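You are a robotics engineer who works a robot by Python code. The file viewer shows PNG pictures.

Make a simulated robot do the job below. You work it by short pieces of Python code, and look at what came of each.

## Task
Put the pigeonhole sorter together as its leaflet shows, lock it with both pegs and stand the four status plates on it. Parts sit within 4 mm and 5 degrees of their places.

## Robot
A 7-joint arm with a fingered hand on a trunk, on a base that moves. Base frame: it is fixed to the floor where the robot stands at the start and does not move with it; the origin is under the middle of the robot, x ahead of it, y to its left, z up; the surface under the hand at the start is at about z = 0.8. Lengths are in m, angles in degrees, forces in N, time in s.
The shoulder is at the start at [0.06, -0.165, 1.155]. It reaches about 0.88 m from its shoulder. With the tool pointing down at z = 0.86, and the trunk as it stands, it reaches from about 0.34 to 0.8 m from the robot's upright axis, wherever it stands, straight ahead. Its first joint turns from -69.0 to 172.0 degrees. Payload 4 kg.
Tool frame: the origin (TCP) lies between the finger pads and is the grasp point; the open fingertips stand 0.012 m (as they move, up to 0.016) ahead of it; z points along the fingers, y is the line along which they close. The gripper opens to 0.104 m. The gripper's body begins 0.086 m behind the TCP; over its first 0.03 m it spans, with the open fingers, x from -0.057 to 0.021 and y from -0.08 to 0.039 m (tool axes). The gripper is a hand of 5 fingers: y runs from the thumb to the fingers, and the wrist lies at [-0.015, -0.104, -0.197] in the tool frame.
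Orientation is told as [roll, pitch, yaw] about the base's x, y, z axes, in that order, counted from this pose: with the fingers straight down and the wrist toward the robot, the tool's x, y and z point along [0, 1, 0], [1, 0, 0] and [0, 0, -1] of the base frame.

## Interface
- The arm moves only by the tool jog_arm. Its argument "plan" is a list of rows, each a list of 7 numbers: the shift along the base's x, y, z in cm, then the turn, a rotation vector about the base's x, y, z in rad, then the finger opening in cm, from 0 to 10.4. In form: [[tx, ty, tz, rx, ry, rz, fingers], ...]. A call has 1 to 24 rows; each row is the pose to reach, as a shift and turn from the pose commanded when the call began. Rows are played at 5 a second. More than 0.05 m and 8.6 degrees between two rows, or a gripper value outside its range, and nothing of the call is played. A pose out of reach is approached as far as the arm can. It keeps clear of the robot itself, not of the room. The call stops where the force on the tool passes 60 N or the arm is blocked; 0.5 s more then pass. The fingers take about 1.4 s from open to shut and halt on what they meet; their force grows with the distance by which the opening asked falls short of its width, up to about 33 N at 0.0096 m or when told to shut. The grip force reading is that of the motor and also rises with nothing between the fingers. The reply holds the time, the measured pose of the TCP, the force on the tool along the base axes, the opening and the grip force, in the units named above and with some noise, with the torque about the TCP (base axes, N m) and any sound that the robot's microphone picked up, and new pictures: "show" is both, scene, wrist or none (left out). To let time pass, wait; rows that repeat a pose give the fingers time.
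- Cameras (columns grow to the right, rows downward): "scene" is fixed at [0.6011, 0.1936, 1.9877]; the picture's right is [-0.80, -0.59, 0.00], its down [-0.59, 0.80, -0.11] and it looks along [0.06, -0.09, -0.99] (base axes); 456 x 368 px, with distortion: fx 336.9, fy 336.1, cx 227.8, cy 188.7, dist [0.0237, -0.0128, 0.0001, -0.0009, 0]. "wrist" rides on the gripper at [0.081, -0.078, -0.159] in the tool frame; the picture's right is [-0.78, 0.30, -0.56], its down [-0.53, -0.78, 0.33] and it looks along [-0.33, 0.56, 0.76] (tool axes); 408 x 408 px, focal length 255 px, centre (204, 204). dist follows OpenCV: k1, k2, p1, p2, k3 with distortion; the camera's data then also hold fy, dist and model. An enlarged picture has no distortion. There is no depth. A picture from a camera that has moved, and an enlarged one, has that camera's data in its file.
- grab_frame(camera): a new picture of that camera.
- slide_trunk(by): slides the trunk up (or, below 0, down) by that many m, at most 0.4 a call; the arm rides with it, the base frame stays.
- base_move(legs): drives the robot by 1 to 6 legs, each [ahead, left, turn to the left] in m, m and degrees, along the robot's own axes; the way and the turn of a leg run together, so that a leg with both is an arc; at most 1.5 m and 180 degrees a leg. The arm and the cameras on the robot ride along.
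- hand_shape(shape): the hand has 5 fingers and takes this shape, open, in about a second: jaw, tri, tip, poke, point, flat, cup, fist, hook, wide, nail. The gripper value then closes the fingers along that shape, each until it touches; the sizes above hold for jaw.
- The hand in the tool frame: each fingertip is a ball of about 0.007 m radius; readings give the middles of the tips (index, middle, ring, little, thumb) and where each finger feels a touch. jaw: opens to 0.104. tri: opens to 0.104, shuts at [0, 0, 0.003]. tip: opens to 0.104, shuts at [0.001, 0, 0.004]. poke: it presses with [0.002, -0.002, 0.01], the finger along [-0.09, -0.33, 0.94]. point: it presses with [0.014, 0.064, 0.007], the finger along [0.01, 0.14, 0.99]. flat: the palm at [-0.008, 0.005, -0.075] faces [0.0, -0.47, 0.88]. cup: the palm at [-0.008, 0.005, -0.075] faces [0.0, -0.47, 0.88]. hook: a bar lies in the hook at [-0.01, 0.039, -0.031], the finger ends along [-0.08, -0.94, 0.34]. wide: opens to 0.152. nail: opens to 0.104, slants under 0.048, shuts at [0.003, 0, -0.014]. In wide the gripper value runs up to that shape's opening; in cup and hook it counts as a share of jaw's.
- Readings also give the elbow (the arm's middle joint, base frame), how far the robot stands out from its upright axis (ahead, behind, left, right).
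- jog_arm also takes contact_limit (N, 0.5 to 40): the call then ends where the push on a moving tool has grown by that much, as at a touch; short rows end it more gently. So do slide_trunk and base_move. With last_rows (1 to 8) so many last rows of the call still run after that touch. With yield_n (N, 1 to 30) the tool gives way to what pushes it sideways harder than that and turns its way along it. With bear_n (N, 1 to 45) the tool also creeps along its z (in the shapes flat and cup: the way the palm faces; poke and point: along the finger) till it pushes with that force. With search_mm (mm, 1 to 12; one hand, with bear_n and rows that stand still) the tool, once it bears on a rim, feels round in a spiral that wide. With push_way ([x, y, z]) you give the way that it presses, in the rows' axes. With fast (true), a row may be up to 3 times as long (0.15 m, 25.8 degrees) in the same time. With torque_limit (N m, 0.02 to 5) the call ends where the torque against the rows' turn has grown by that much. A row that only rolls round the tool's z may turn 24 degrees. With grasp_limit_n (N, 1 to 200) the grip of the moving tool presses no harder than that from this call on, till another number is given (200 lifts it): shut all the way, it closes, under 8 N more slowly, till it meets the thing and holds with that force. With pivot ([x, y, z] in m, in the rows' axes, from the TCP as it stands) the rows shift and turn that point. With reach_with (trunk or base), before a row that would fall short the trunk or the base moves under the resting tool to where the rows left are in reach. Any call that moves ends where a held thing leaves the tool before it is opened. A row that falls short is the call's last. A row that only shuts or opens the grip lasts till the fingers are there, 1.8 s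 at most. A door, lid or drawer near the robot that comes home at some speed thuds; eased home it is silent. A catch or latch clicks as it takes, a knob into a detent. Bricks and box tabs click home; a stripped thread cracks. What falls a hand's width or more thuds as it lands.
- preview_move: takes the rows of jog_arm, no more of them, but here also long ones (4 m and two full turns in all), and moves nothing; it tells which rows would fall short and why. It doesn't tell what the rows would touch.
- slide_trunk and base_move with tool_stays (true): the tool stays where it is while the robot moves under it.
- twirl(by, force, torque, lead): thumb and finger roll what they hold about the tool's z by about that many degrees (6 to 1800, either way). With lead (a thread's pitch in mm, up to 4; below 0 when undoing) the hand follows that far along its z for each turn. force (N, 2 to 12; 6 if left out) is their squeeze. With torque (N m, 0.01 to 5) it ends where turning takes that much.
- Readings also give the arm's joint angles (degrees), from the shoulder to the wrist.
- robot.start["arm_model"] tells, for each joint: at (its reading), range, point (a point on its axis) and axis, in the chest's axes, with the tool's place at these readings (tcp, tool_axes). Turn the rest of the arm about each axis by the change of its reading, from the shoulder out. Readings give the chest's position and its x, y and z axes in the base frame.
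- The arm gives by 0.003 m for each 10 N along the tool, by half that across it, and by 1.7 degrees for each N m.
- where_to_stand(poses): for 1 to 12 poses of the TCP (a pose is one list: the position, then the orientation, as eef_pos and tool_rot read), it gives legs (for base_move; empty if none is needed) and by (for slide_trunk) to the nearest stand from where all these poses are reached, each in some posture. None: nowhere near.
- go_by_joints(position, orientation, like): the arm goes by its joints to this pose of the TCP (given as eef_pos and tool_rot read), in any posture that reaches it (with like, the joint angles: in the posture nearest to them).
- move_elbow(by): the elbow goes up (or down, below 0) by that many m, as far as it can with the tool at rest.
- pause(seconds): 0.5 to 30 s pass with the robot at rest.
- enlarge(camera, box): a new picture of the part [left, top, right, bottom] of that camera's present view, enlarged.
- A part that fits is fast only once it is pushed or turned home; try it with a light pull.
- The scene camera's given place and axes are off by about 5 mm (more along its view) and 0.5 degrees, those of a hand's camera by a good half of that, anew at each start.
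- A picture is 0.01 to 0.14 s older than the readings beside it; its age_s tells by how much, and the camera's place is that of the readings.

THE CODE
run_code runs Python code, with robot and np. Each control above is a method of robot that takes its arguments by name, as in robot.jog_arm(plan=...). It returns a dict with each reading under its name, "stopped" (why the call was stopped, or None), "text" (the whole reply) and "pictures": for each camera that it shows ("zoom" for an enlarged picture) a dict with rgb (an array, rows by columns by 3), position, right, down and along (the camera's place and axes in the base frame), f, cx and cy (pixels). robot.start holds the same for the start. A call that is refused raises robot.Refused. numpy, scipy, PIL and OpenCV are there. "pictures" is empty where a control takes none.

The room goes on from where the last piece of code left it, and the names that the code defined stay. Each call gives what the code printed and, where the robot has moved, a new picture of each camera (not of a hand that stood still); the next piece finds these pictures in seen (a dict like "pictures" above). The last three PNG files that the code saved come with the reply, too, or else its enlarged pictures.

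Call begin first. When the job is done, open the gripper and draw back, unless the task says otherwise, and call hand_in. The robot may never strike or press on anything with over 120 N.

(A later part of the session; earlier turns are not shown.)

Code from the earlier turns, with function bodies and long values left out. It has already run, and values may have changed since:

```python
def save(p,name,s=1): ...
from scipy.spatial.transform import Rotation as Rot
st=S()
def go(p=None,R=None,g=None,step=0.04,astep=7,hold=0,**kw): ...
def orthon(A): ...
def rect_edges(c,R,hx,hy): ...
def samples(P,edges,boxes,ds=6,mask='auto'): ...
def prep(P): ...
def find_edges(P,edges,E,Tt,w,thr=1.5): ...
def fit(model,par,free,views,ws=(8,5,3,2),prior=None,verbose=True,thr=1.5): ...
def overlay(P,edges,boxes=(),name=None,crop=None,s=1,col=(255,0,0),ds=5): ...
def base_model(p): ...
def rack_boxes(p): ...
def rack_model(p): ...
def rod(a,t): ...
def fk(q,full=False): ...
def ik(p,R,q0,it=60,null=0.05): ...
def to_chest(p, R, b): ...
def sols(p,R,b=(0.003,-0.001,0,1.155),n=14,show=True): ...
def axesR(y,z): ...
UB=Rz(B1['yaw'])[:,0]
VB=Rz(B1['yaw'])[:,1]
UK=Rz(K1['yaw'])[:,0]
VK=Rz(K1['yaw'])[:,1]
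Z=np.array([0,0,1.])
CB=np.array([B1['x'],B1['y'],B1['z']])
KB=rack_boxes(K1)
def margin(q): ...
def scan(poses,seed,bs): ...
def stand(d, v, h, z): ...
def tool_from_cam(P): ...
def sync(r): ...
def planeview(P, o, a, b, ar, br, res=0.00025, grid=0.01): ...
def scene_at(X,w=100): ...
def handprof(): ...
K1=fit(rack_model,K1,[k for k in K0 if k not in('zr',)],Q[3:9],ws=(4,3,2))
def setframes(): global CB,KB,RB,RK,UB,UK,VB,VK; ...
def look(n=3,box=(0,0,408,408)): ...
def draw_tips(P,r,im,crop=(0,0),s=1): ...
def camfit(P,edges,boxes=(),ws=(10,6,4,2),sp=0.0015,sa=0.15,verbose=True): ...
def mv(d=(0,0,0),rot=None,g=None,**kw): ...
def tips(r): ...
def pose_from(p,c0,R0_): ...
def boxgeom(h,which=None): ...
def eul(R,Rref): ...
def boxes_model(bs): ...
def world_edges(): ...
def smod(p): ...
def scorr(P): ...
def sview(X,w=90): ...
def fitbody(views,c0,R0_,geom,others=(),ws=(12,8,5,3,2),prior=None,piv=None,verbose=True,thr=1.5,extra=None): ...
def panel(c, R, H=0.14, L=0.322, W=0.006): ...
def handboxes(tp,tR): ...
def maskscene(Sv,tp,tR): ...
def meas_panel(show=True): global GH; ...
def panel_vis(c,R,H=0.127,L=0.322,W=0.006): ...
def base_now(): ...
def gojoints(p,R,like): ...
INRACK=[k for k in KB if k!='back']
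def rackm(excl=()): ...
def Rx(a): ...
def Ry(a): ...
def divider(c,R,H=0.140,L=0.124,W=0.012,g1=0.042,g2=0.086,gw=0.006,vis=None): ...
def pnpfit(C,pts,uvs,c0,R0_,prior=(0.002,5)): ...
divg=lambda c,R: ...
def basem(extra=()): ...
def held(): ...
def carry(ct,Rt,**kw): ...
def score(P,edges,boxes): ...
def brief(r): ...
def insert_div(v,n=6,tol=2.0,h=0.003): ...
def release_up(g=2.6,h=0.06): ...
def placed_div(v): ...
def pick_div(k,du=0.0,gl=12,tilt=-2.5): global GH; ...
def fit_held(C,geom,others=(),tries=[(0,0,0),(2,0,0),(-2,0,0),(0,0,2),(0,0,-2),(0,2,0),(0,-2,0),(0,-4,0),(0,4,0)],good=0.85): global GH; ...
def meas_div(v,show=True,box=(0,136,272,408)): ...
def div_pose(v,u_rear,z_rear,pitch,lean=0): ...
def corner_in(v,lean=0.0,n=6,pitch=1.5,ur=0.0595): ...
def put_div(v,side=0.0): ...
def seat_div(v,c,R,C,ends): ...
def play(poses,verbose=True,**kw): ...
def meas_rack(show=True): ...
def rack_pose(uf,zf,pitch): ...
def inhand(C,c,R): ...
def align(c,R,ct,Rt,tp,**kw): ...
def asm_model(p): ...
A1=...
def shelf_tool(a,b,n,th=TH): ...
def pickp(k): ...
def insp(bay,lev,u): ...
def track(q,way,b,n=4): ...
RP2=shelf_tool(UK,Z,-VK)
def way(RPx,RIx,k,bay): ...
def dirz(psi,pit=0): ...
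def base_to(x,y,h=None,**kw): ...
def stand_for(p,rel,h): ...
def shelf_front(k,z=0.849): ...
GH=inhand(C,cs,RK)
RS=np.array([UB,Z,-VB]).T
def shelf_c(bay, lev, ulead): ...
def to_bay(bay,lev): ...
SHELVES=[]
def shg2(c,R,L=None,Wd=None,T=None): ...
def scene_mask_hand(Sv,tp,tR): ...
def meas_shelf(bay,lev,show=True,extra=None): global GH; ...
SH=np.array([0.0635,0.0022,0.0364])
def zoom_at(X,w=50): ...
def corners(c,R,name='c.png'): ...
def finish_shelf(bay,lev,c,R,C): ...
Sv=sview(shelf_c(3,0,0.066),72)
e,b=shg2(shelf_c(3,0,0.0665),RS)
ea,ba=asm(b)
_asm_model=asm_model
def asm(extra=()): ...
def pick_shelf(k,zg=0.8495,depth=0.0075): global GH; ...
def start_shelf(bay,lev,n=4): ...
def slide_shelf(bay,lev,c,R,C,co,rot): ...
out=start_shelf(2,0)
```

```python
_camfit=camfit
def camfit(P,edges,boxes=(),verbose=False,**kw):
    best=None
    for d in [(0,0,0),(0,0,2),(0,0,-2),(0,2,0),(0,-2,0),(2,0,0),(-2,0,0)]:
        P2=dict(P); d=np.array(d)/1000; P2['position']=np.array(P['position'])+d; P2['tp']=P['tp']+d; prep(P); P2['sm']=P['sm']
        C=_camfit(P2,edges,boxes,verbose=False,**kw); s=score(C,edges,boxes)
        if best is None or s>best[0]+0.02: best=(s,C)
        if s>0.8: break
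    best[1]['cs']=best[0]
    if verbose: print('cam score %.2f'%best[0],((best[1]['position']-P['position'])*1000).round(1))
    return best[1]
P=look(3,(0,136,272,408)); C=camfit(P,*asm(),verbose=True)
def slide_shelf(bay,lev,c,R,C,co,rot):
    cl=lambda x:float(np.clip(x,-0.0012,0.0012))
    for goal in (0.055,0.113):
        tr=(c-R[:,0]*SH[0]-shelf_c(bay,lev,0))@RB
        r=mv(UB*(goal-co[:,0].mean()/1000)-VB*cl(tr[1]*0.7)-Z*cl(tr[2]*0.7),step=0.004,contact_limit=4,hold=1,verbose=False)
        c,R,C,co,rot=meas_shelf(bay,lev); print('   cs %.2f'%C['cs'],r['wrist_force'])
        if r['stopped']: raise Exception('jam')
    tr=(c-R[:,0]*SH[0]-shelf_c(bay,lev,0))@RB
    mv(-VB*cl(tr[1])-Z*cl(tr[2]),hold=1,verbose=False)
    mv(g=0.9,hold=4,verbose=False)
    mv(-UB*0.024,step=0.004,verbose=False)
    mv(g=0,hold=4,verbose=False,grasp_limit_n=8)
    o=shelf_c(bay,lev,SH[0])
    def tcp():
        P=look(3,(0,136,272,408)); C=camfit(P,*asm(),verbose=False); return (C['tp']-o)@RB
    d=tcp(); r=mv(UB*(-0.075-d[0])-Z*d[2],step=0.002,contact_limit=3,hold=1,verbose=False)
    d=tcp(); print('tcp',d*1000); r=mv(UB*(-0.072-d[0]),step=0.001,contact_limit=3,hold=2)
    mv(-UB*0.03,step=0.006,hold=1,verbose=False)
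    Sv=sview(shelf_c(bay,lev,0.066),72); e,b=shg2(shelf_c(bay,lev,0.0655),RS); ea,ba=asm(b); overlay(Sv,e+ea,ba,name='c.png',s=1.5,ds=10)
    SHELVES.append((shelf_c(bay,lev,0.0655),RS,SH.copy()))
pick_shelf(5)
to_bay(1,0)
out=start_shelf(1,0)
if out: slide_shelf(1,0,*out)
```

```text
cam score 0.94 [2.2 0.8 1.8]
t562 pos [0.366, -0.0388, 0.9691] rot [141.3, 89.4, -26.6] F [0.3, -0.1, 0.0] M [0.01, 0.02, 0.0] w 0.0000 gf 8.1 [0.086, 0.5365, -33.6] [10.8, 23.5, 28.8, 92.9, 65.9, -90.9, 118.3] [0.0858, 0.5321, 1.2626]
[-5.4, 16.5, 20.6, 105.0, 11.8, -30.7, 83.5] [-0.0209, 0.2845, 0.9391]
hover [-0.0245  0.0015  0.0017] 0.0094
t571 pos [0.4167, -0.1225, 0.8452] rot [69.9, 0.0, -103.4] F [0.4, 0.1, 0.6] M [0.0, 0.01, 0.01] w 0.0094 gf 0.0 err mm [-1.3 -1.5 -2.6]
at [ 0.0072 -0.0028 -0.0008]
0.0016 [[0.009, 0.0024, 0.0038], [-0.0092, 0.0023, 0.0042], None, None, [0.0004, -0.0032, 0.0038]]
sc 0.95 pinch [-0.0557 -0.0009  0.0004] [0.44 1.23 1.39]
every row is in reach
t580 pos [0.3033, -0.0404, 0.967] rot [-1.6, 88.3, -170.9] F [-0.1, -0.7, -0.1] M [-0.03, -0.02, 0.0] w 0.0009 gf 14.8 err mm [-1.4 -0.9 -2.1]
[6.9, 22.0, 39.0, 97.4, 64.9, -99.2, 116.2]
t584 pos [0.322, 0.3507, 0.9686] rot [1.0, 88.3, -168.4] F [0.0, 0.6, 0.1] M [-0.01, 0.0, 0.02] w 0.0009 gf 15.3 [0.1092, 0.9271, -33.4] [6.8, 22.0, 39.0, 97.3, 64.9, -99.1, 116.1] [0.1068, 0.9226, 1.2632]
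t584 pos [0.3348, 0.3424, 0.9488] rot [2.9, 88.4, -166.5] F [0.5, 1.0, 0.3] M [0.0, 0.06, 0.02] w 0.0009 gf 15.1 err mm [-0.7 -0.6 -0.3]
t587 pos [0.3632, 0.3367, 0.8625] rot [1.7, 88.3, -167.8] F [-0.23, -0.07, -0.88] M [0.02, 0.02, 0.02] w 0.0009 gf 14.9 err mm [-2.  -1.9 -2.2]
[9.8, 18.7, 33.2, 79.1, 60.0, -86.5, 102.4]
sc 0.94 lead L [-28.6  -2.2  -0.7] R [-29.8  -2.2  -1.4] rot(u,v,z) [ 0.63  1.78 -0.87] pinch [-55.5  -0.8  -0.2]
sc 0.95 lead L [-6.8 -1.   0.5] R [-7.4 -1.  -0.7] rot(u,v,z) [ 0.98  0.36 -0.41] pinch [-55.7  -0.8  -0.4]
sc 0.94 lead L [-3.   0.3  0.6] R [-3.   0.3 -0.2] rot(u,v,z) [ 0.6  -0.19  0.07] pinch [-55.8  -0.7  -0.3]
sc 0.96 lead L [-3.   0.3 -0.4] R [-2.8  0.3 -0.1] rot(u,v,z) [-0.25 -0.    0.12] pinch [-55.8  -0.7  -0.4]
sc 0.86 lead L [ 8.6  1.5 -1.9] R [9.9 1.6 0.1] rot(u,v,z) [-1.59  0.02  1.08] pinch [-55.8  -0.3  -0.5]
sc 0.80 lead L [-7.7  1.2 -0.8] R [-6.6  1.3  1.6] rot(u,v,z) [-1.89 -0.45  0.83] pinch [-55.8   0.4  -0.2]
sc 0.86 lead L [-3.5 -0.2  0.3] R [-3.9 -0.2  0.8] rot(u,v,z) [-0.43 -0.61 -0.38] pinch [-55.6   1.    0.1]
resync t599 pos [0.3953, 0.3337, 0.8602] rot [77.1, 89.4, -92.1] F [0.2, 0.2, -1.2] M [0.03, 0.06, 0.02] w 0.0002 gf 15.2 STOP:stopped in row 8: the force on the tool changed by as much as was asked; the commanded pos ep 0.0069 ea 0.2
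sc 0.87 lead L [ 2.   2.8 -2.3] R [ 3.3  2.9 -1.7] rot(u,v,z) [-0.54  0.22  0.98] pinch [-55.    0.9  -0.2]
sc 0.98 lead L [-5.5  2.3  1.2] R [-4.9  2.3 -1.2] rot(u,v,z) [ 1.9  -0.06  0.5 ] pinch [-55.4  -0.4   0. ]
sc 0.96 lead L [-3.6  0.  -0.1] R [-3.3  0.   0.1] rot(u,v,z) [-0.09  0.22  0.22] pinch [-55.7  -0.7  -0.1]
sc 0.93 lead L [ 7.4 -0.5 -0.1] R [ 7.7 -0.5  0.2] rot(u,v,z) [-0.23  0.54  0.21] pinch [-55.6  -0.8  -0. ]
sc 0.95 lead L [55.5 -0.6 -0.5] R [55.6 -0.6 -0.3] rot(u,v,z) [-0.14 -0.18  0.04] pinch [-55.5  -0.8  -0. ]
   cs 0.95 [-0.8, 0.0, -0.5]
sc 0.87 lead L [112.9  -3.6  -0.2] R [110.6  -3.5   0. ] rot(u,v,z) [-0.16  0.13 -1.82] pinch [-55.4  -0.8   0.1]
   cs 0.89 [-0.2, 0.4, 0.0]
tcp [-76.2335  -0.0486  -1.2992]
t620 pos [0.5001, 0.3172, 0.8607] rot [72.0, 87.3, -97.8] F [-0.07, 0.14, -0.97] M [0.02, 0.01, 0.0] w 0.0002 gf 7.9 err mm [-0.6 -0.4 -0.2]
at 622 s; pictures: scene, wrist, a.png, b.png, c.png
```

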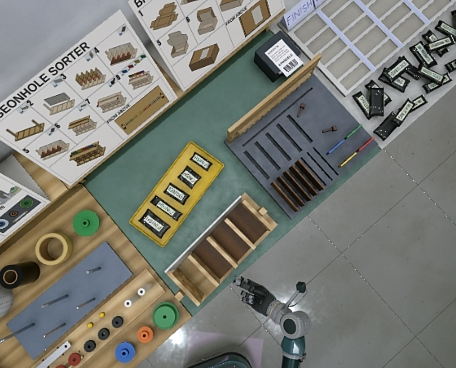

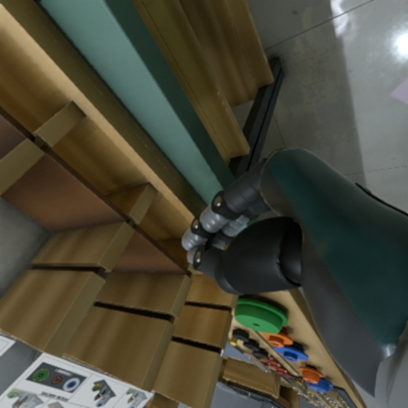

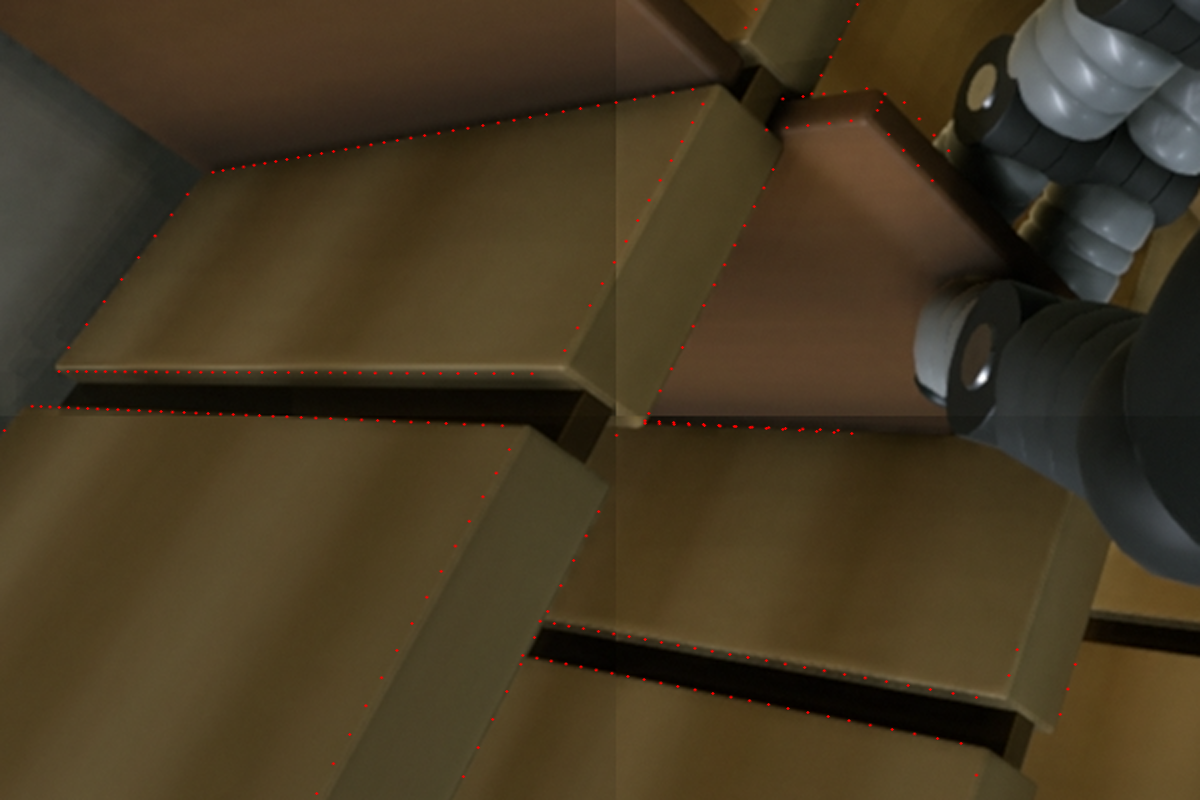

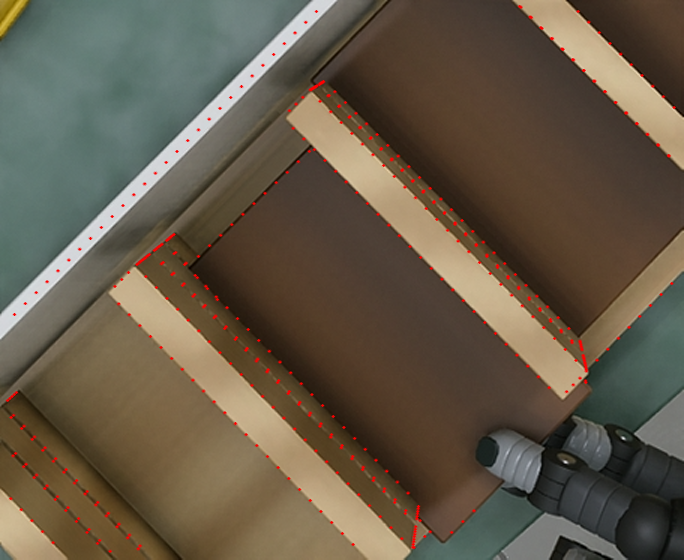

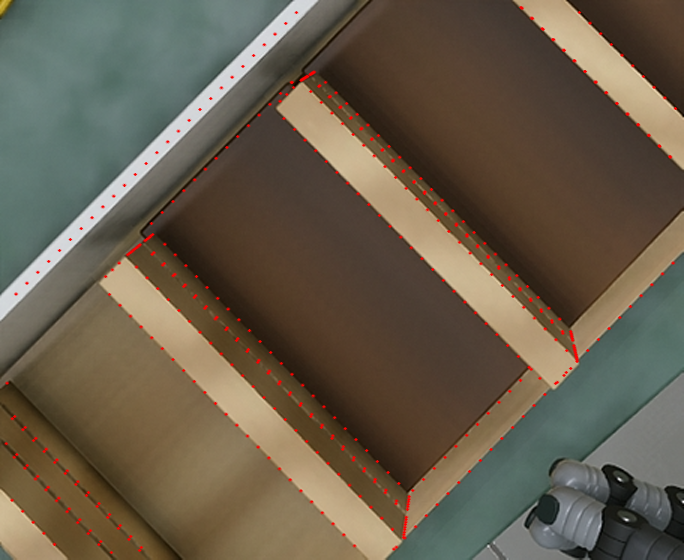

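```python
PUSH=-0.0728
def slide_shelf(bay,lev,c,R,C,co,rot):
    cl=lambda x:float(np.clip(x,-0.0012,0.0012))
    for goal in (0.055,0.113):
        tr=(c-R[:,0]*SH[0]-shelf_c(bay,lev,0))@RB
        r=mv(UB*(goal-co[:,0].mean()/1000)-VB*cl(tr[1]*0.7)-Z*cl(tr[2]*0.7),step=0.004,contact_limit=4,hold=1,verbose=False)
        c,R,C,co,rot=meas_shelf(bay,lev); print('   cs %.2f'%C['cs'],r['wrist_force'])
        if r['stopped']: raise Exception('jam')
    tr=(c-R[:,0]*SH[0]-shelf_c(bay,lev,0))@RB
    mv(-VB*cl(tr[1])-Z*cl(tr[2]),hold=1,verbose=False)
    mv(g=0.9,hold=4,verbose=False)
    mv(-UB*0.024,step=0.004,verbose=False)
    mv(g=0,hold=4,verbose=False,grasp_limit_n=8)
    o=shelf_c(bay,lev,SH[0])
    def tcp():
        P=look(3,(0,136,272,408)); C=camfit(P,*asm(),verbose=False); return (C['tp']-o)@RB
    d=tcp(); r=mv(UB*(-0.0755-d[0])-Z*d[2],step=0.002,contact_limit=3,hold=1,verbose=False)
    d=tcp(); print('tcp',d*1000); r=mv(UB*(PUSH-d[0]),step=0.001,contact_limit=3,hold=2)
    mv(-UB*0.03,step=0.006,hold=1,verbose=False)
    Sv=sview(shelf_c(bay,lev,0.066),72); e,b=shg2(shelf_c(bay,lev,0.0655),RS); ea,ba=asm(b); overlay(Sv,e+ea,ba,name='c.png',s=1.5,ds=10)
    SHELVES.append((shelf_c(bay,lev,0.0655),RS,SH.copy()))
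pick_shelf(4)
to_bay(0,0)
out=start_shelf(0,0)
if out: slide_shelf(0,0,*out)
```

```text
t627 pos [0.3648, -0.028, 0.9707] rot [72.0, 87.4, -97.2] F [0.0, -0.3, -0.4] M [0.0, 0.02, 0.05] w 0.0002 gf 8.1 [0.0953, 0.5662, -32.9] [13.2, 20.8, 33.2, 93.0, 60.4, -94.4, 115.3] [0.0917, 0.5572, 1.2631]
[-4.7, 14.2, 22.6, 105.1, 14.8, -31.5, 77.8] [-0.0068, 0.3217, 0.9354]
hover [-0.0258  0.0012  0.001 ] 0.0087
t636 pos [0.4254, -0.0935, 0.8469] rot [70.0, -0.1, -102.8] F [0.0, 0.6, 0.5] M [-0.01, 0.0, 0.02] w 0.0087 gf 0.1 err mm [-0.3  0.4 -1.6]
at [ 0.0093 -0.0016  0.0002]
0.0006 [[0.0088, 0.0029, 0.0039], [-0.0085, 0.0028, 0.0026], None, None, [0.0001, -0.0021, 0.003]]
sc 0.32 pinch [-0.0536 -0.0007  0.0014] [-1.72 -0.89  1.5 ]
Traceback (most recent call last):
  File "code94", line 23, in <module>
    pick_shelf(4)
    ~~~~~~~~~~^^^
  File "code91", line 31, in pick_shelf
    if score(P,*shg2(c,R))<0.7 or not st.last.get('touch'): raise Exception('not held')
                                                            ^^^^^^^^^^^^^^^^^^^^^^^^^^^
Exception: not held
at 642 s; pictures: scene, wrist, a.png
```

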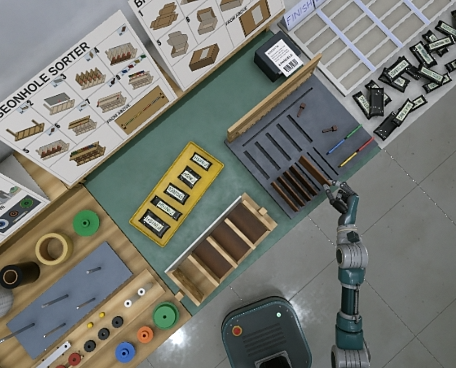

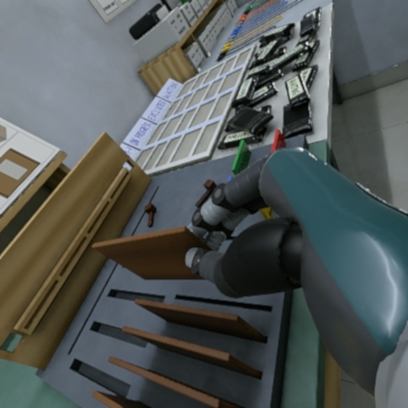

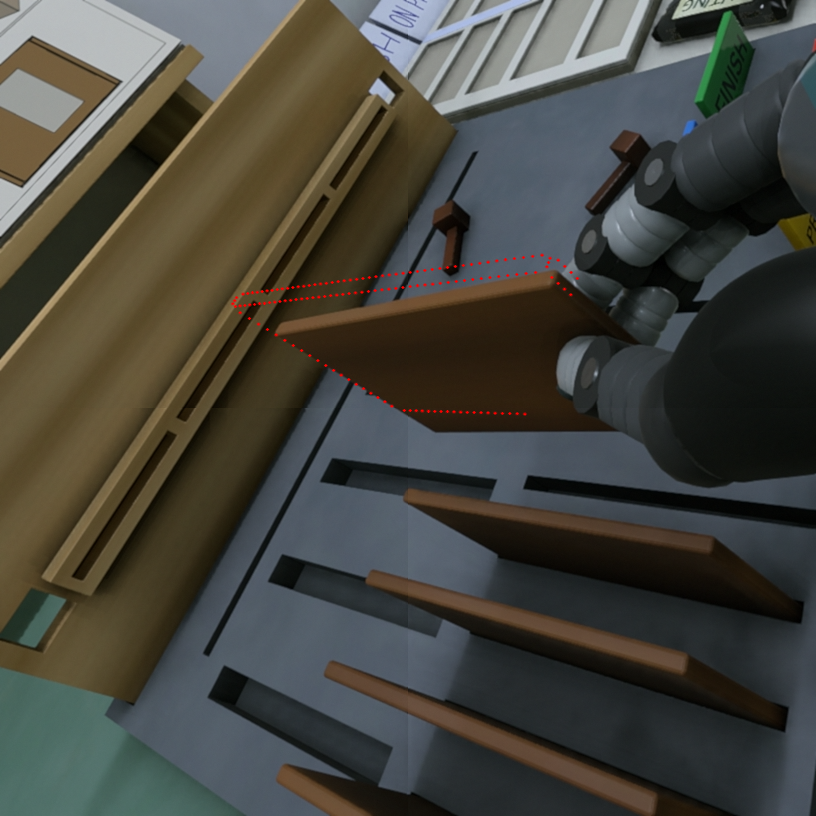

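```python
P=look(3,(0,136,272,408)); c,R=P['tp']+P['tR']@GH[0],P['tR']@GH[1]
c,R=pnpfit(P,[(SH[0],SH[1],SH[2]),(-SH[0],SH[1],SH[2]),(SH[0],SH[1],-SH[2])],[(277,335),(547,285),(437,431)],c,R,prior=(0.004,8))
GH=inhand(P,c,R); c,R=fit_held(P,shg2); print('pinch',(P['tp']-c)@R,eul(R,RK),st.last.get('touch')); overlay(P,*shg2(c,R),name='a.png',ds=10)
mv(hold=10); P=look(3,(0,136,272,408)); c,R=fit_held(P,shg2); print('pinch',(P['tp']-c)@R,eul(R,RK),st.last.get('touch'))
```

```text
[-1.1 -0.6  0.   0.   0.9  0.4  0.  -0.1 -3.   0.3  0.7 -0.1]
sc 0.97 pinch [-0.0545 -0.0009  0.0084] [-1.08  4.36  1.28] [[0.0086, 0.0034, 0.0044], [-0.0083, 0.0023, 0.0036], None, None, [0.0007, -0.0021, 0.0025]]
t644 pos [0.4254, -0.092, 0.9367] rot [69.7, -0.1, -102.8] F [0.02, -0.02, -0.23] M [0.0, 0.01, 0.01] w 0.0007 gf 14.5 err mm [-0.5  0.8 -1.8]
sc 0.97 pinch [-0.0544 -0.0009  0.0083] [-1.07  4.39  1.27] [[0.0092, 0.0036, 0.0042], [-0.0075, 0.0031, 0.0031], None, None, [-0.0007, -0.0026, 0.0026]]
at 644 s; pictures: scene, wrist, a.png
```

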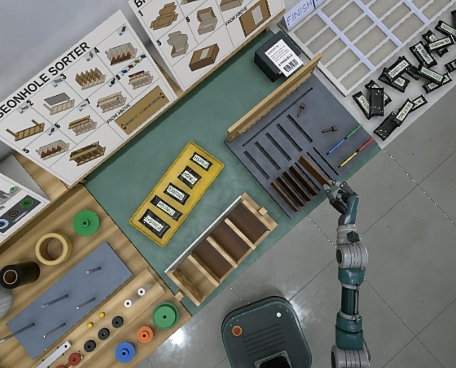

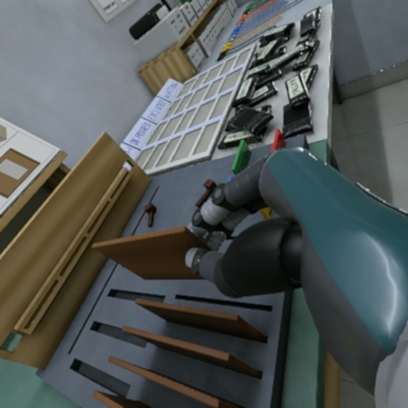

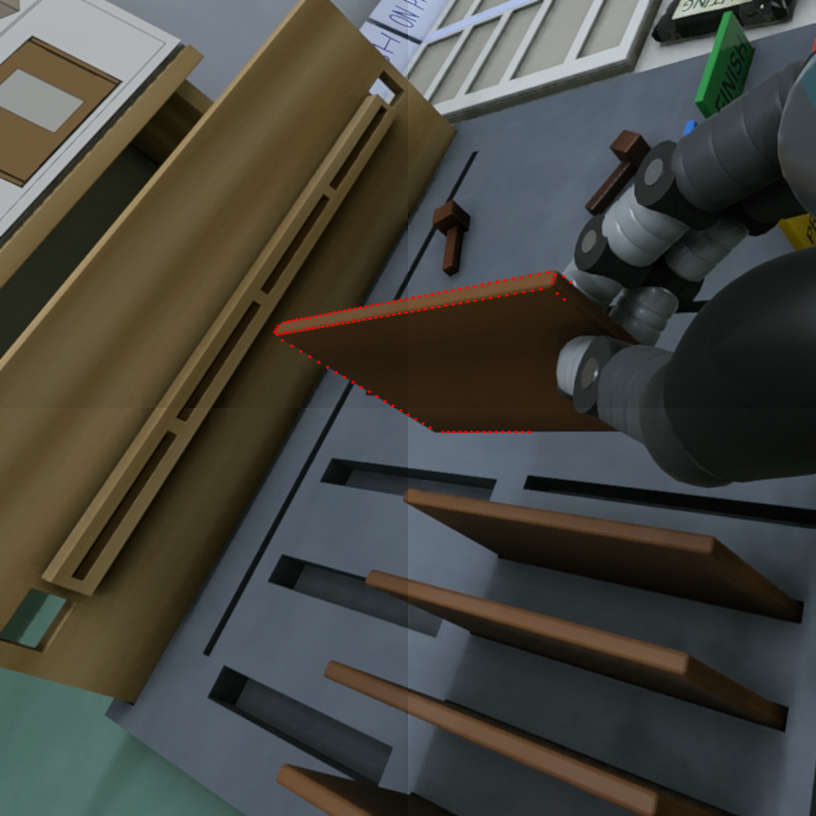

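```python
to_bay(0,0)
out=start_shelf(0,0)
if out: slide_shelf(0,0,*out)
```

```text
every row is in reach
t648 pos [0.3111, -0.0156, 0.9671] rot [-61.2, 88.3, 126.1] F [0.1, 0.2, -1.2] M [0.03, 0.0, 0.01] w 0.0000 gf 14.6 err mm [-2.4  2.  -2. ]
[8.2, 18.8, 41.2, 98.2, 61.7, -99.6, 117.8]
t652 pos [0.3256, 0.4132, 0.9671] rot [-59.5, 88.4, 126.6] F [-0.2, -0.3, -0.4] M [-0.03, 0.03, 0.03] w 0.0000 gf 15.0 [0.1127, 0.9967, -34.7] [8.3, 18.8, 41.2, 98.2, 61.7, -99.6, 117.8] [0.1147, 0.9942, 1.2632]
t653 pos [0.3456, 0.4121, 0.9474] rot [-57.8, 88.4, 129.1] F [-0.1, 0.2, -1.3] M [0.01, 0.04, -0.01] w 0.0000 gf 14.9 err mm [-1.4  0.  -1.7]
t655 pos [0.3753, 0.4085, 0.8633] rot [-59.8, 88.3, 127.3] F [0.05, -0.26, -0.74] M [-0.01, 0.02, -0.03] w 0.0000 gf 15.1 err mm [-1.4  0.9 -1.3]
[10.7, 15.0, 35.1, 80.9, 56.9, -86.5, 104.7]
sc 0.96 lead L [-27.4  -0.5  -4.3] R [-29.   -0.5  -4.2] rot(u,v,z) [-0.07  3.22 -1.3 ] pinch [-55.3  -0.5   7.7]
sc 0.97 lead L [-8.1 -2.5 -0.3] R [-9.1 -2.5  0.4] rot(u,v,z) [-0.52 -0.25 -0.76] pinch [-55.    0.1   8. ]
sc 0.97 lead L [-2.5  0.9 -0.4] R [-2.3  0.9 -0.4] rot(u,v,z) [-0.    0.13  0.19] pinch [-55.1   0.1   8. ]
sc 0.96 lead L [ 6.5  0.5 -0.4] R [ 7.1  0.5 -0.6] rot(u,v,z) [0.14 0.49 0.42] pinch [-55.3  -0.2   7.8]
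sc 0.93 lead L [55.4  0.2 -0.4] R [55.4  0.2 -0.4] rot(u,v,z) [0.01 0.28 0.04] pinch [-54.9   0.1   8.1]
   cs 0.94 [0.3, -0.2, -0.2]
sc 0.93 lead L [113.8  -0.5  -0.9] R [113.5  -0.4  -0.4] rot(u,v,z) [-0.38  0.12 -0.24] pinch [-55.    0.2   8.2]
   cs 0.84 [0.0, 0.1, 0.2]
tcp [-75.9437  -7.7755  -0.6633]
t676 pos [0.5105, 0.3861, 0.861] rot [-156.2, 87.5, 33.2] F [-0.03, 0.04, -0.21] M [0.0, 0.01, -0.01] w 0.0001 gf 7.8 err mm [-1.8  0.5 -1.5]
at 678 s; pictures: scene, wrist, a.png, b.png, c.png
```

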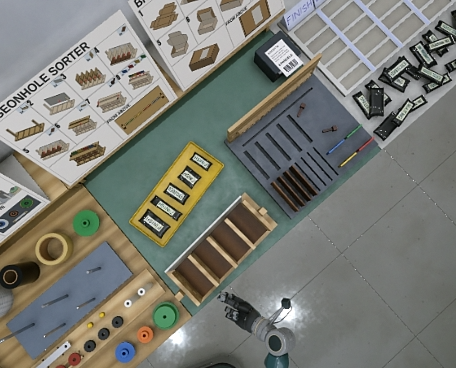

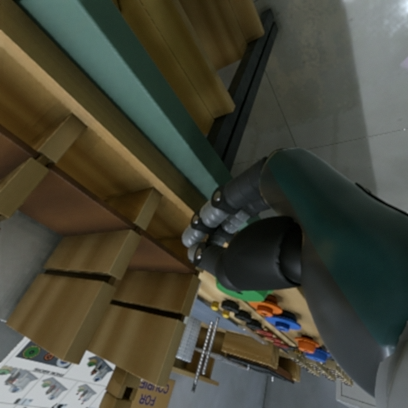

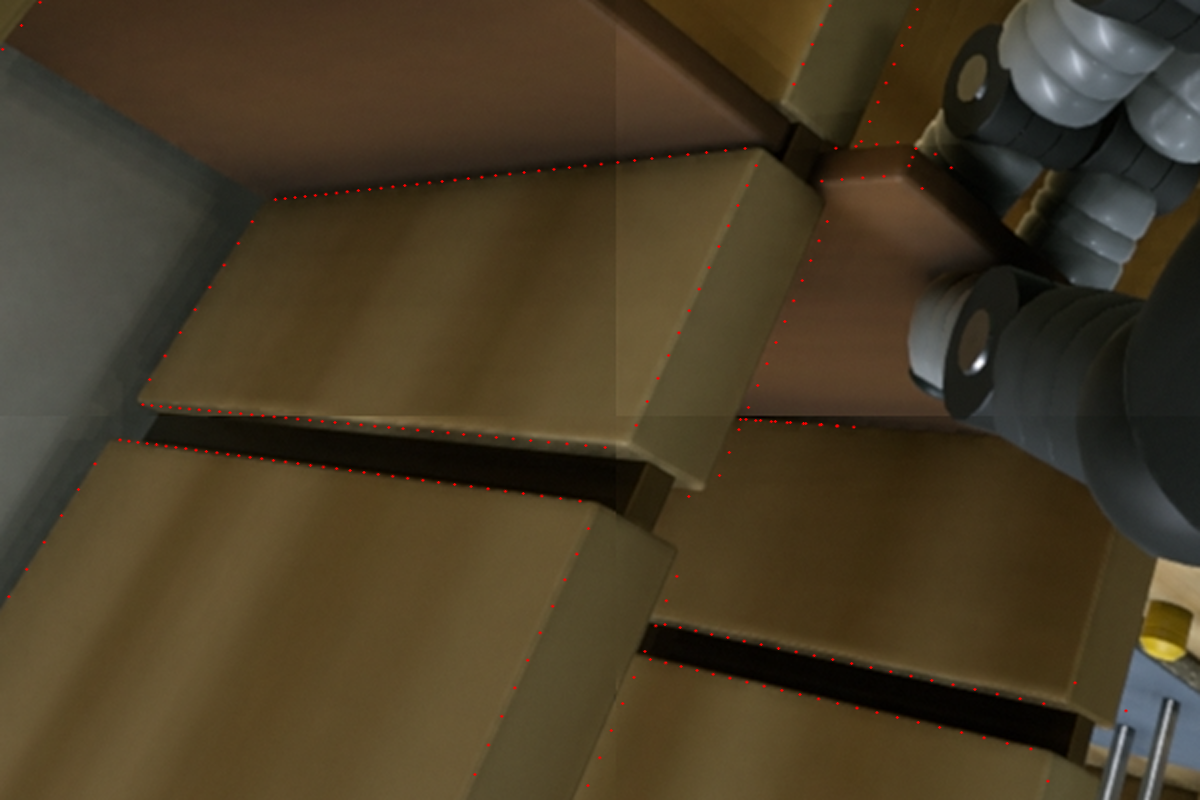

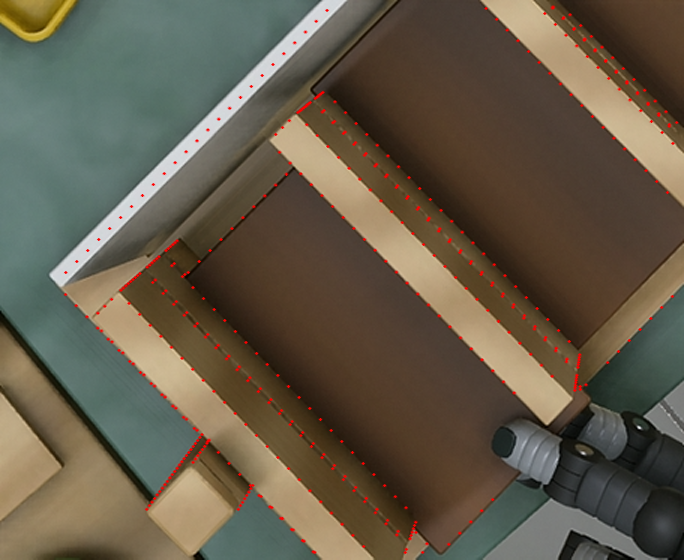

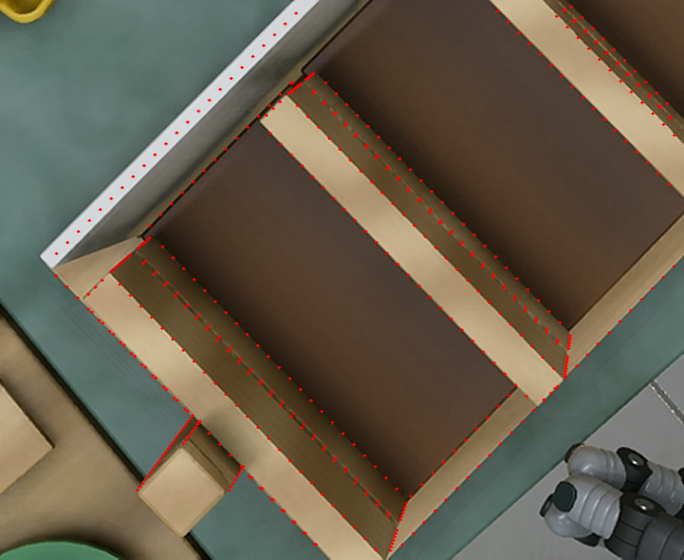

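```python
def fit_held(C,geom,others=(),tries=[(0,0,0),(2,0,0),(-2,0,0),(0,0,2),(0,0,-2),(0,2,0),(0,-2,0),(0,-4,0),(0,4,0)],good=0.85,shifts=(0,0.004,0.008)):
    global GH
    c0=C['tp']+C['tR']@GH[0]; R0_=orthon(C['tR']@GH[1]); best=None
    for sh in shifts:
      for a in tries:
        dR=R0_@Rot.from_rotvec(np.radians(a)).as_matrix()@R0_.T
        c,R=fitbody([C],C['tp']+dR@(c0-C['tp'])-Z*sh,dR@R0_,geom,others,ws=(8,5,3,2),prior=dict(x=0.001,y=0.001,z=0.001,a=3,b=3,c=3),piv=C['tp'],verbose=False)
        s=score(C,geom(c,R)[0],geom(c,R)[1]+list(others))
        if best is None or s>best[0]+0.02: best=(s,c,R)
        if s>good: break
      if best[0]>0.75: break
    s,c,R=best; GH=inhand(C,c,R); print('sc %.2f'%s,end=' '); return c,R
pick_shelf(3)
to_bay(3,1)
out=start_shelf(3,1)
if out: slide_shelf(3,1,*out)
```

```text
t684 pos [0.3729, 0.0091, 0.9696] rot [-155.0, 87.5, 34.7] F [0.0, 1.0, -0.4] M [0.05, -0.02, 0.01] w 0.0001 gf 8.5 [0.0994, 0.6018, -34.4] [15.4, 18.1, 35.2, 90.5, 60.4, -96.3, 115.3] [0.0994, 0.5943, 1.2637]
[-2.4, 13.5, 23.1, 103.2, 17.4, -31.6, 73.8] [0.0095, 0.3544, 0.9357]
hover [-0.0241 -0.0007  0.0011] 0.0085
t692 pos [0.4303, -0.0662, 0.8468] rot [70.0, -0.1, -102.9] F [1.0, -0.7, 0.6] M [0.0, 0.01, 0.0] w 0.0085 gf 0.1 err mm [-0.5 -1.7 -1.6]
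at [ 0.0069 -0.0017  0.0009]
0.0013 [[0.0075, 0.0036, 0.0032], [-0.0089, 0.0032, 0.0038], None, None, [0.0005, -0.0014, 0.0035]]
sc 0.97 pinch [-0.0556 -0.0001  0.0025] [1.95 2.85 1.34]
every row is in reach
t702 pos [0.3166, 0.022, 0.9691] rot [38.5, 87.5, -132.9] F [0.1, 0.6, 0.3] M [0.01, 0.02, 0.03] w 0.0013 gf 14.5 err mm [-1.3 -1.8 -0.8]
[8.3, 18.7, 40.1, 99.4, 60.7, -99.8, 115.5]
t704 pos [0.2957, 0.1893, 0.9696] rot [39.6, 87.5, -131.6] F [-0.9, 0.4, -0.8] M [-0.02, 0.03, 0.02] w 0.0013 gf 14.8 [0.0785, 0.7665, -34.1] [8.2, 18.6, 40.1, 99.5, 60.7, -99.8, 115.4] [0.0789, 0.7606, 1.2629]
t705 pos [0.3107, 0.1871, 0.9472] rot [40.7, 87.6, -130.6] F [-1.2, 0.3, -0.3] M [-0.04, 0.02, 0.04] w 0.0013 gf 15.0 err mm [-1.7  0.  -2.7]
t707 pos [0.3413, 0.1813, 0.9044] rot [40.4, 87.5, -130.9] F [0.11, -0.61, -0.39] M [-0.02, 0.03, 0.02] w 0.0011 gf 15.3 err mm [-0.8 -1.4 -1.9]
[10.7, 15.7, 34.9, 88.3, 56.0, -90.4, 108.2]
sc 0.85 lead L [-25.7  -6.8  -1.7] R [-30.2  -6.6   0.4] rot(u,v,z) [-1.54  2.56 -3.54] pinch [-55.2  -2.5   2.1]
sc 0.95 lead L [-9.3  2.  -3.9] R [-8.2  2.1 -1.1] rot(u,v,z) [-2.23  0.36  0.86] pinch [-54.8  -0.5   2.1]
sc 0.97 lead L [-2.5 -3.2  0.5] R [-3.8 -3.1  1.9] rot(u,v,z) [-1.05 -0.84 -1.01] pinch [-54.8   0.2   1.9]
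sc 0.98 lead L [-3.5 -0.1 -0.4] R [-4.  -0.1 -0.3] rot(u,v,z) [-0.08  0.07 -0.4 ] pinch [-54.5   0.1   1.3]
resync t713 pos [0.372, 0.1773, 0.9036] rot [-131.9, 87.3, 60.5] F [-1.9, 0.9, -0.4] M [-0.04, 0.0, 0.0] w 0.0018 gf 15.0 STOP:stopped in row 7: the force on the tool changed by as much as was asked; the commanded pos ep 0.0072 ea 0.3
sc 0.97 lead L [ 1.6  0.7 -0.8] R [ 1.4  0.8 -2.5] rot(u,v,z) [ 1.39  0.42 -0.1 ] pinch [-54.6   0.    1.5]
sc 0.96 lead L [-5.7  0.8 -1.5] R [-5.5  0.9 -3.9] rot(u,v,z) [1.83 1.21 0.14] pinch [-54.4   0.    1.4]
sc 0.99 lead L [-4.3  0.   1. ] R [-4.1  0.   0.3] rot(u,v,z) [ 0.6  -0.13  0.14] pinch [-54.5   0.    1.5]
sc 0.97 lead L [-2.1 -0.2  0.6] R [-2.6 -0.2  0.7] rot(u,v,z) [-0.11 -0.02 -0.35] pinch [-54.4   0.    1.5]
resync t718 pos [0.3727, 0.1784, 0.9025] rot [173.7, 87.7, 5.8] F [-2.3, -0.5, 0.5] M [0.0, 0.05, 0.02] w 0.0015 gf 15.2 STOP:stopped in row 9: the force on the tool changed by as much as was asked; the commanded pos ep 0.0071 ea 0.2
sc 0.97 lead L [ 1.1  8.7 -2.3] R [ 5.5  9.1 -7.5] rot(u,v,z) [4.09 2.26 3.55] pinch [-54.9  -0.2   1.2]
sc 0.98 lead L [-7.8  3.9 -3.9] R [-6.5  4.1 -8.5] rot(u,v,z) [3.55 2.77 1.11] pinch [-54.6  -0.3   1.1]
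sc 0.96 lead L [-3.4 -0.4 -0.3] R [-3.3 -0.3  2. ] rot(u,v,z) [-1.76 -0.79  0.08] pinch [-54.8  -0.1   1.3]
sc 0.99 lead L [-2.4  0.2  0.2] R [-2.3  0.2  0.5] rot(u,v,z) [-0.28  0.14  0.12] pinch [-55.   -0.4   1. ]
sc 0.96 lead L [ 8.5  0.3 -0.7] R [ 8.6  0.3 -0.2] rot(u,v,z) [-0.43  0.26  0.06] pinch [-55.2  -0.2   1. ]
sc 0.97 lead L [54.8 -0.3 -0.6] R [54.5 -0.3 -0.6] rot(u,v,z) [-0.04  0.27 -0.25] pinch [-54.9  -0.1   1.2]
   cs 0.94 [-0.2, 0.6, 0.3]
sc 0.88 lead L [112.4  -0.2  -3. ] R [112.4  -0.2  -2.4] rot(u,v,z) [-0.46  0.97 -0.01] pinch [-54.4   0.4   1.4]
   cs 0.93 [0.0, -0.4, -0.4]
tcp [-75.6368  -1.6888   0.2152]
t741 pos [0.4752, 0.1604, 0.9017] rot [137.6, 85.7, -31.5] F [-0.04, -0.19, 0.28] M [0.0, 0.0, 0.02] w 0.0000 gf 7.7 err mm [ 0.4 -1.6 -1.4]
at 743 s; pictures: scene, wrist, a.png, b.png, c.png
```

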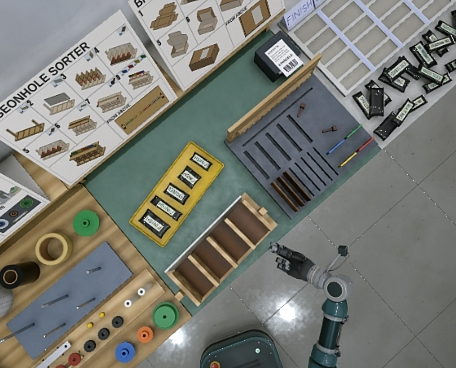

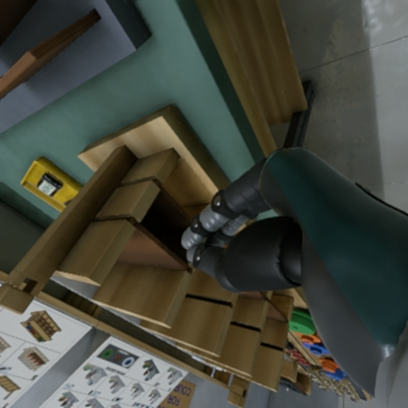

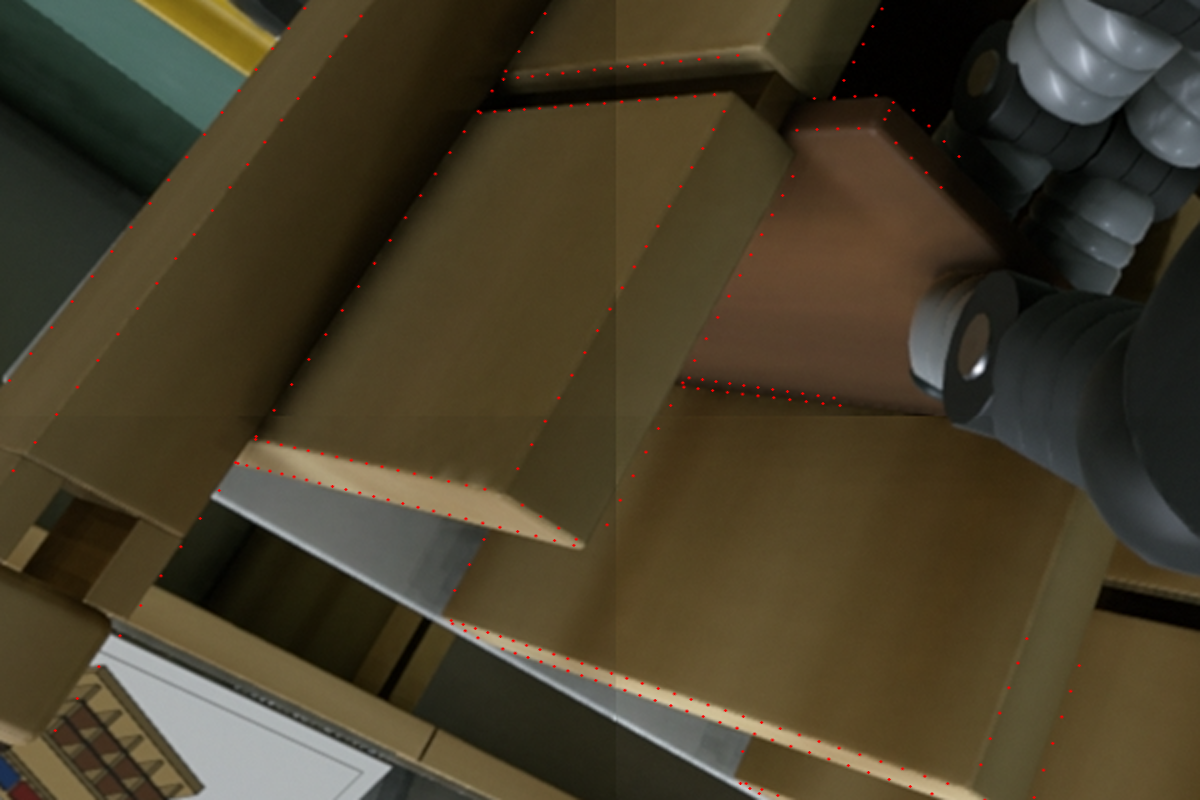

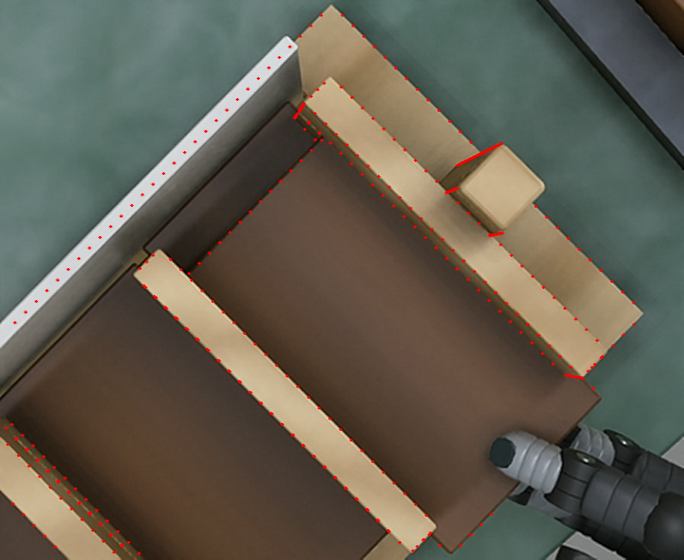

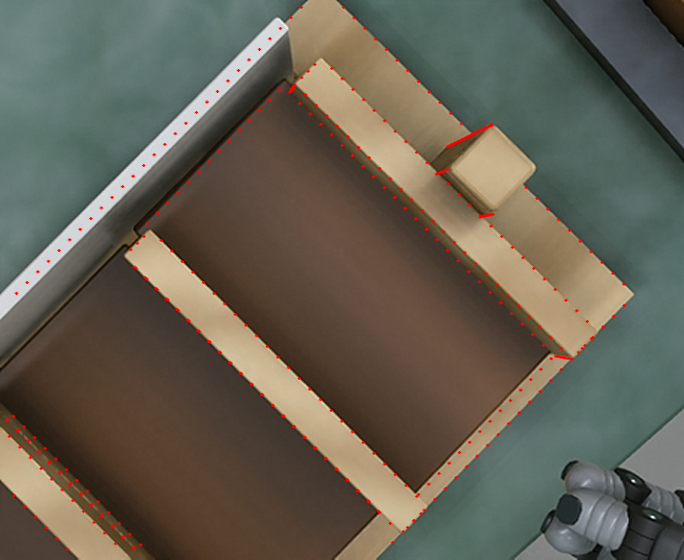

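```python
PUSH=-0.0737
pick_shelf(2)
to_bay(2,1)
out=start_shelf(2,1)
if out: slide_shelf(2,1,*out)
```

```text
t750 pos [0.3792, 0.0337, 0.9707] rot [137.4, 85.7, -31.8] F [-0.6, 0.3, -0.2] M [0.0, -0.01, 0.01] w 0.0000 gf 7.6 [0.1017, 0.6209, -34.6] [14.5, 17.0, 35.3, 91.7, 60.3, -94.4, 111.4] [0.1054, 0.616, 1.2618]
[-2.5, 11.6, 23.6, 104.4, 17.0, -32.5, 72.4] [0.0212, 0.3839, 0.9299]
hover [-0.025   0.0018 -0.0003] 0.0102
t758 pos [0.437, -0.0404, 0.8472] rot [69.7, -0.1, -103.0] F [0.1, 0.6, -0.9] M [-0.02, 0.01, 0.02] w 0.0102 gf 0.1 err mm [-0.4 -0.5 -2.6]
at [ 0.0077 -0.0037 -0.0009]
0.0 [[0.0096, 0.0012, 0.004], [-0.0085, 0.0019, 0.0042], None, None, [0.0004, -0.004, 0.0028]]
sc 0.81 pinch [-0.0553  0.0006  0.0036] [-3.26  2.4   2.51]
every row is in reach
t768 pos [0.3193, 0.0414, 0.9685] rot [-68.3, 86.1, 120.6] F [0.4, 0.2, -0.6] M [-0.02, 0.01, 0.0] w 0.0000 gf 15.1 err mm [-1.  -0.5 -2.1]
[7.3, 22.4, 37.8, 96.6, 65.9, -99.5, 120.0]
t771 pos [0.3082, 0.2675, 0.9692] rot [-67.8, 86.1, 121.1] F [-0.1, -0.3, 0.1] M [0.02, 0.04, 0.01] w 0.0000 gf 14.5 [0.0966, 0.8468, -34.3] [7.4, 22.5, 37.8, 96.5, 65.9, -99.5, 119.8] [0.0947, 0.842, 1.2645]
t772 pos [0.3218, 0.2626, 0.9495] rot [-68.3, 86.2, 120.7] F [0.7, 0.7, 0.7] M [-0.02, -0.02, -0.02] w 0.0000 gf 14.7 err mm [-2.1 -0.3 -1.1]
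t773 pos [0.352, 0.2578, 0.9049] rot [-69.2, 86.1, 120.0] F [-0.02, 0.06, -0.54] M [0.03, 0.04, -0.02] w 0.0000 gf 15.6 err mm [-1.6 -0.7 -2.1]
[10.5, 19.7, 32.2, 85.3, 61.3, -90.9, 112.4]
sc 0.96 lead L [-26.7  -8.    2.1] R [-30.8  -7.8   3.6] rot(u,v,z) [-1.17  0.84 -3.19] pinch [-55.3  -1.6  -0.3]
sc 0.97 lead L [-8.4 -0.3  0. ] R [-8.5 -0.3 -0.1] rot(u,v,z) [ 0.11  0.01 -0.07] pinch [-54.6  -1.7  -0.4]
sc 0.98 lead L [-4.   1.3  0.2] R [-3.5  1.3 -0. ] rot(u,v,z) [0.17 0.07 0.4 ] pinch [-54.6  -1.6  -0.3]
sc 0.94 lead L [-3.7  1.5 -1.3] R [-2.8  1.5 -2.1] rot(u,v,z) [0.58 0.77 0.69] pinch [-54.3  -1.9  -0.1]
sc 0.96 lead L [-3.4 -0.5  0.1] R [-3.3 -0.5  0.1] rot(u,v,z) [ 0.02 -0.01  0.03] pinch [-54.1  -1.7   0.1]
sc 0.99 lead L [ 8.4  0.3 -0.9] R [ 7.7  0.4 -0. ] rot(u,v,z) [-0.72  0.18 -0.56] pinch [-54.3  -2.1   0.1]
sc 0.97 lead L [54.  -0.2 -0.9] R [54.7 -0.2 -0.4] rot(u,v,z) [-0.36  0.45  0.53] pinch [-54.1  -2.2   0. ]
   cs 0.95 [0.8, -0.3, -0.3]
sc 0.87 lead L [114.6  -0.1  -1. ] R [114.4  -0.1   0.2] rot(u,v,z) [-0.9   0.02 -0.21] pinch [-54.5  -2.2   0.2]
   cs 0.92 [0.4, -0.7, -1.0]
tcp [-76.0087   0.6991   0.8087]
t802 pos [0.4879, 0.2405, 0.9035] rot [-96.5, 86.5, 95.3] F [-0.18, 0.32, 0.14] M [-0.01, 0.01, -0.01] w 0.0001 gf 8.5 err mm [-1.   0.9 -1. ]
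at 804 s; pictures: scene, wrist, a.png, b.png, c.png
```

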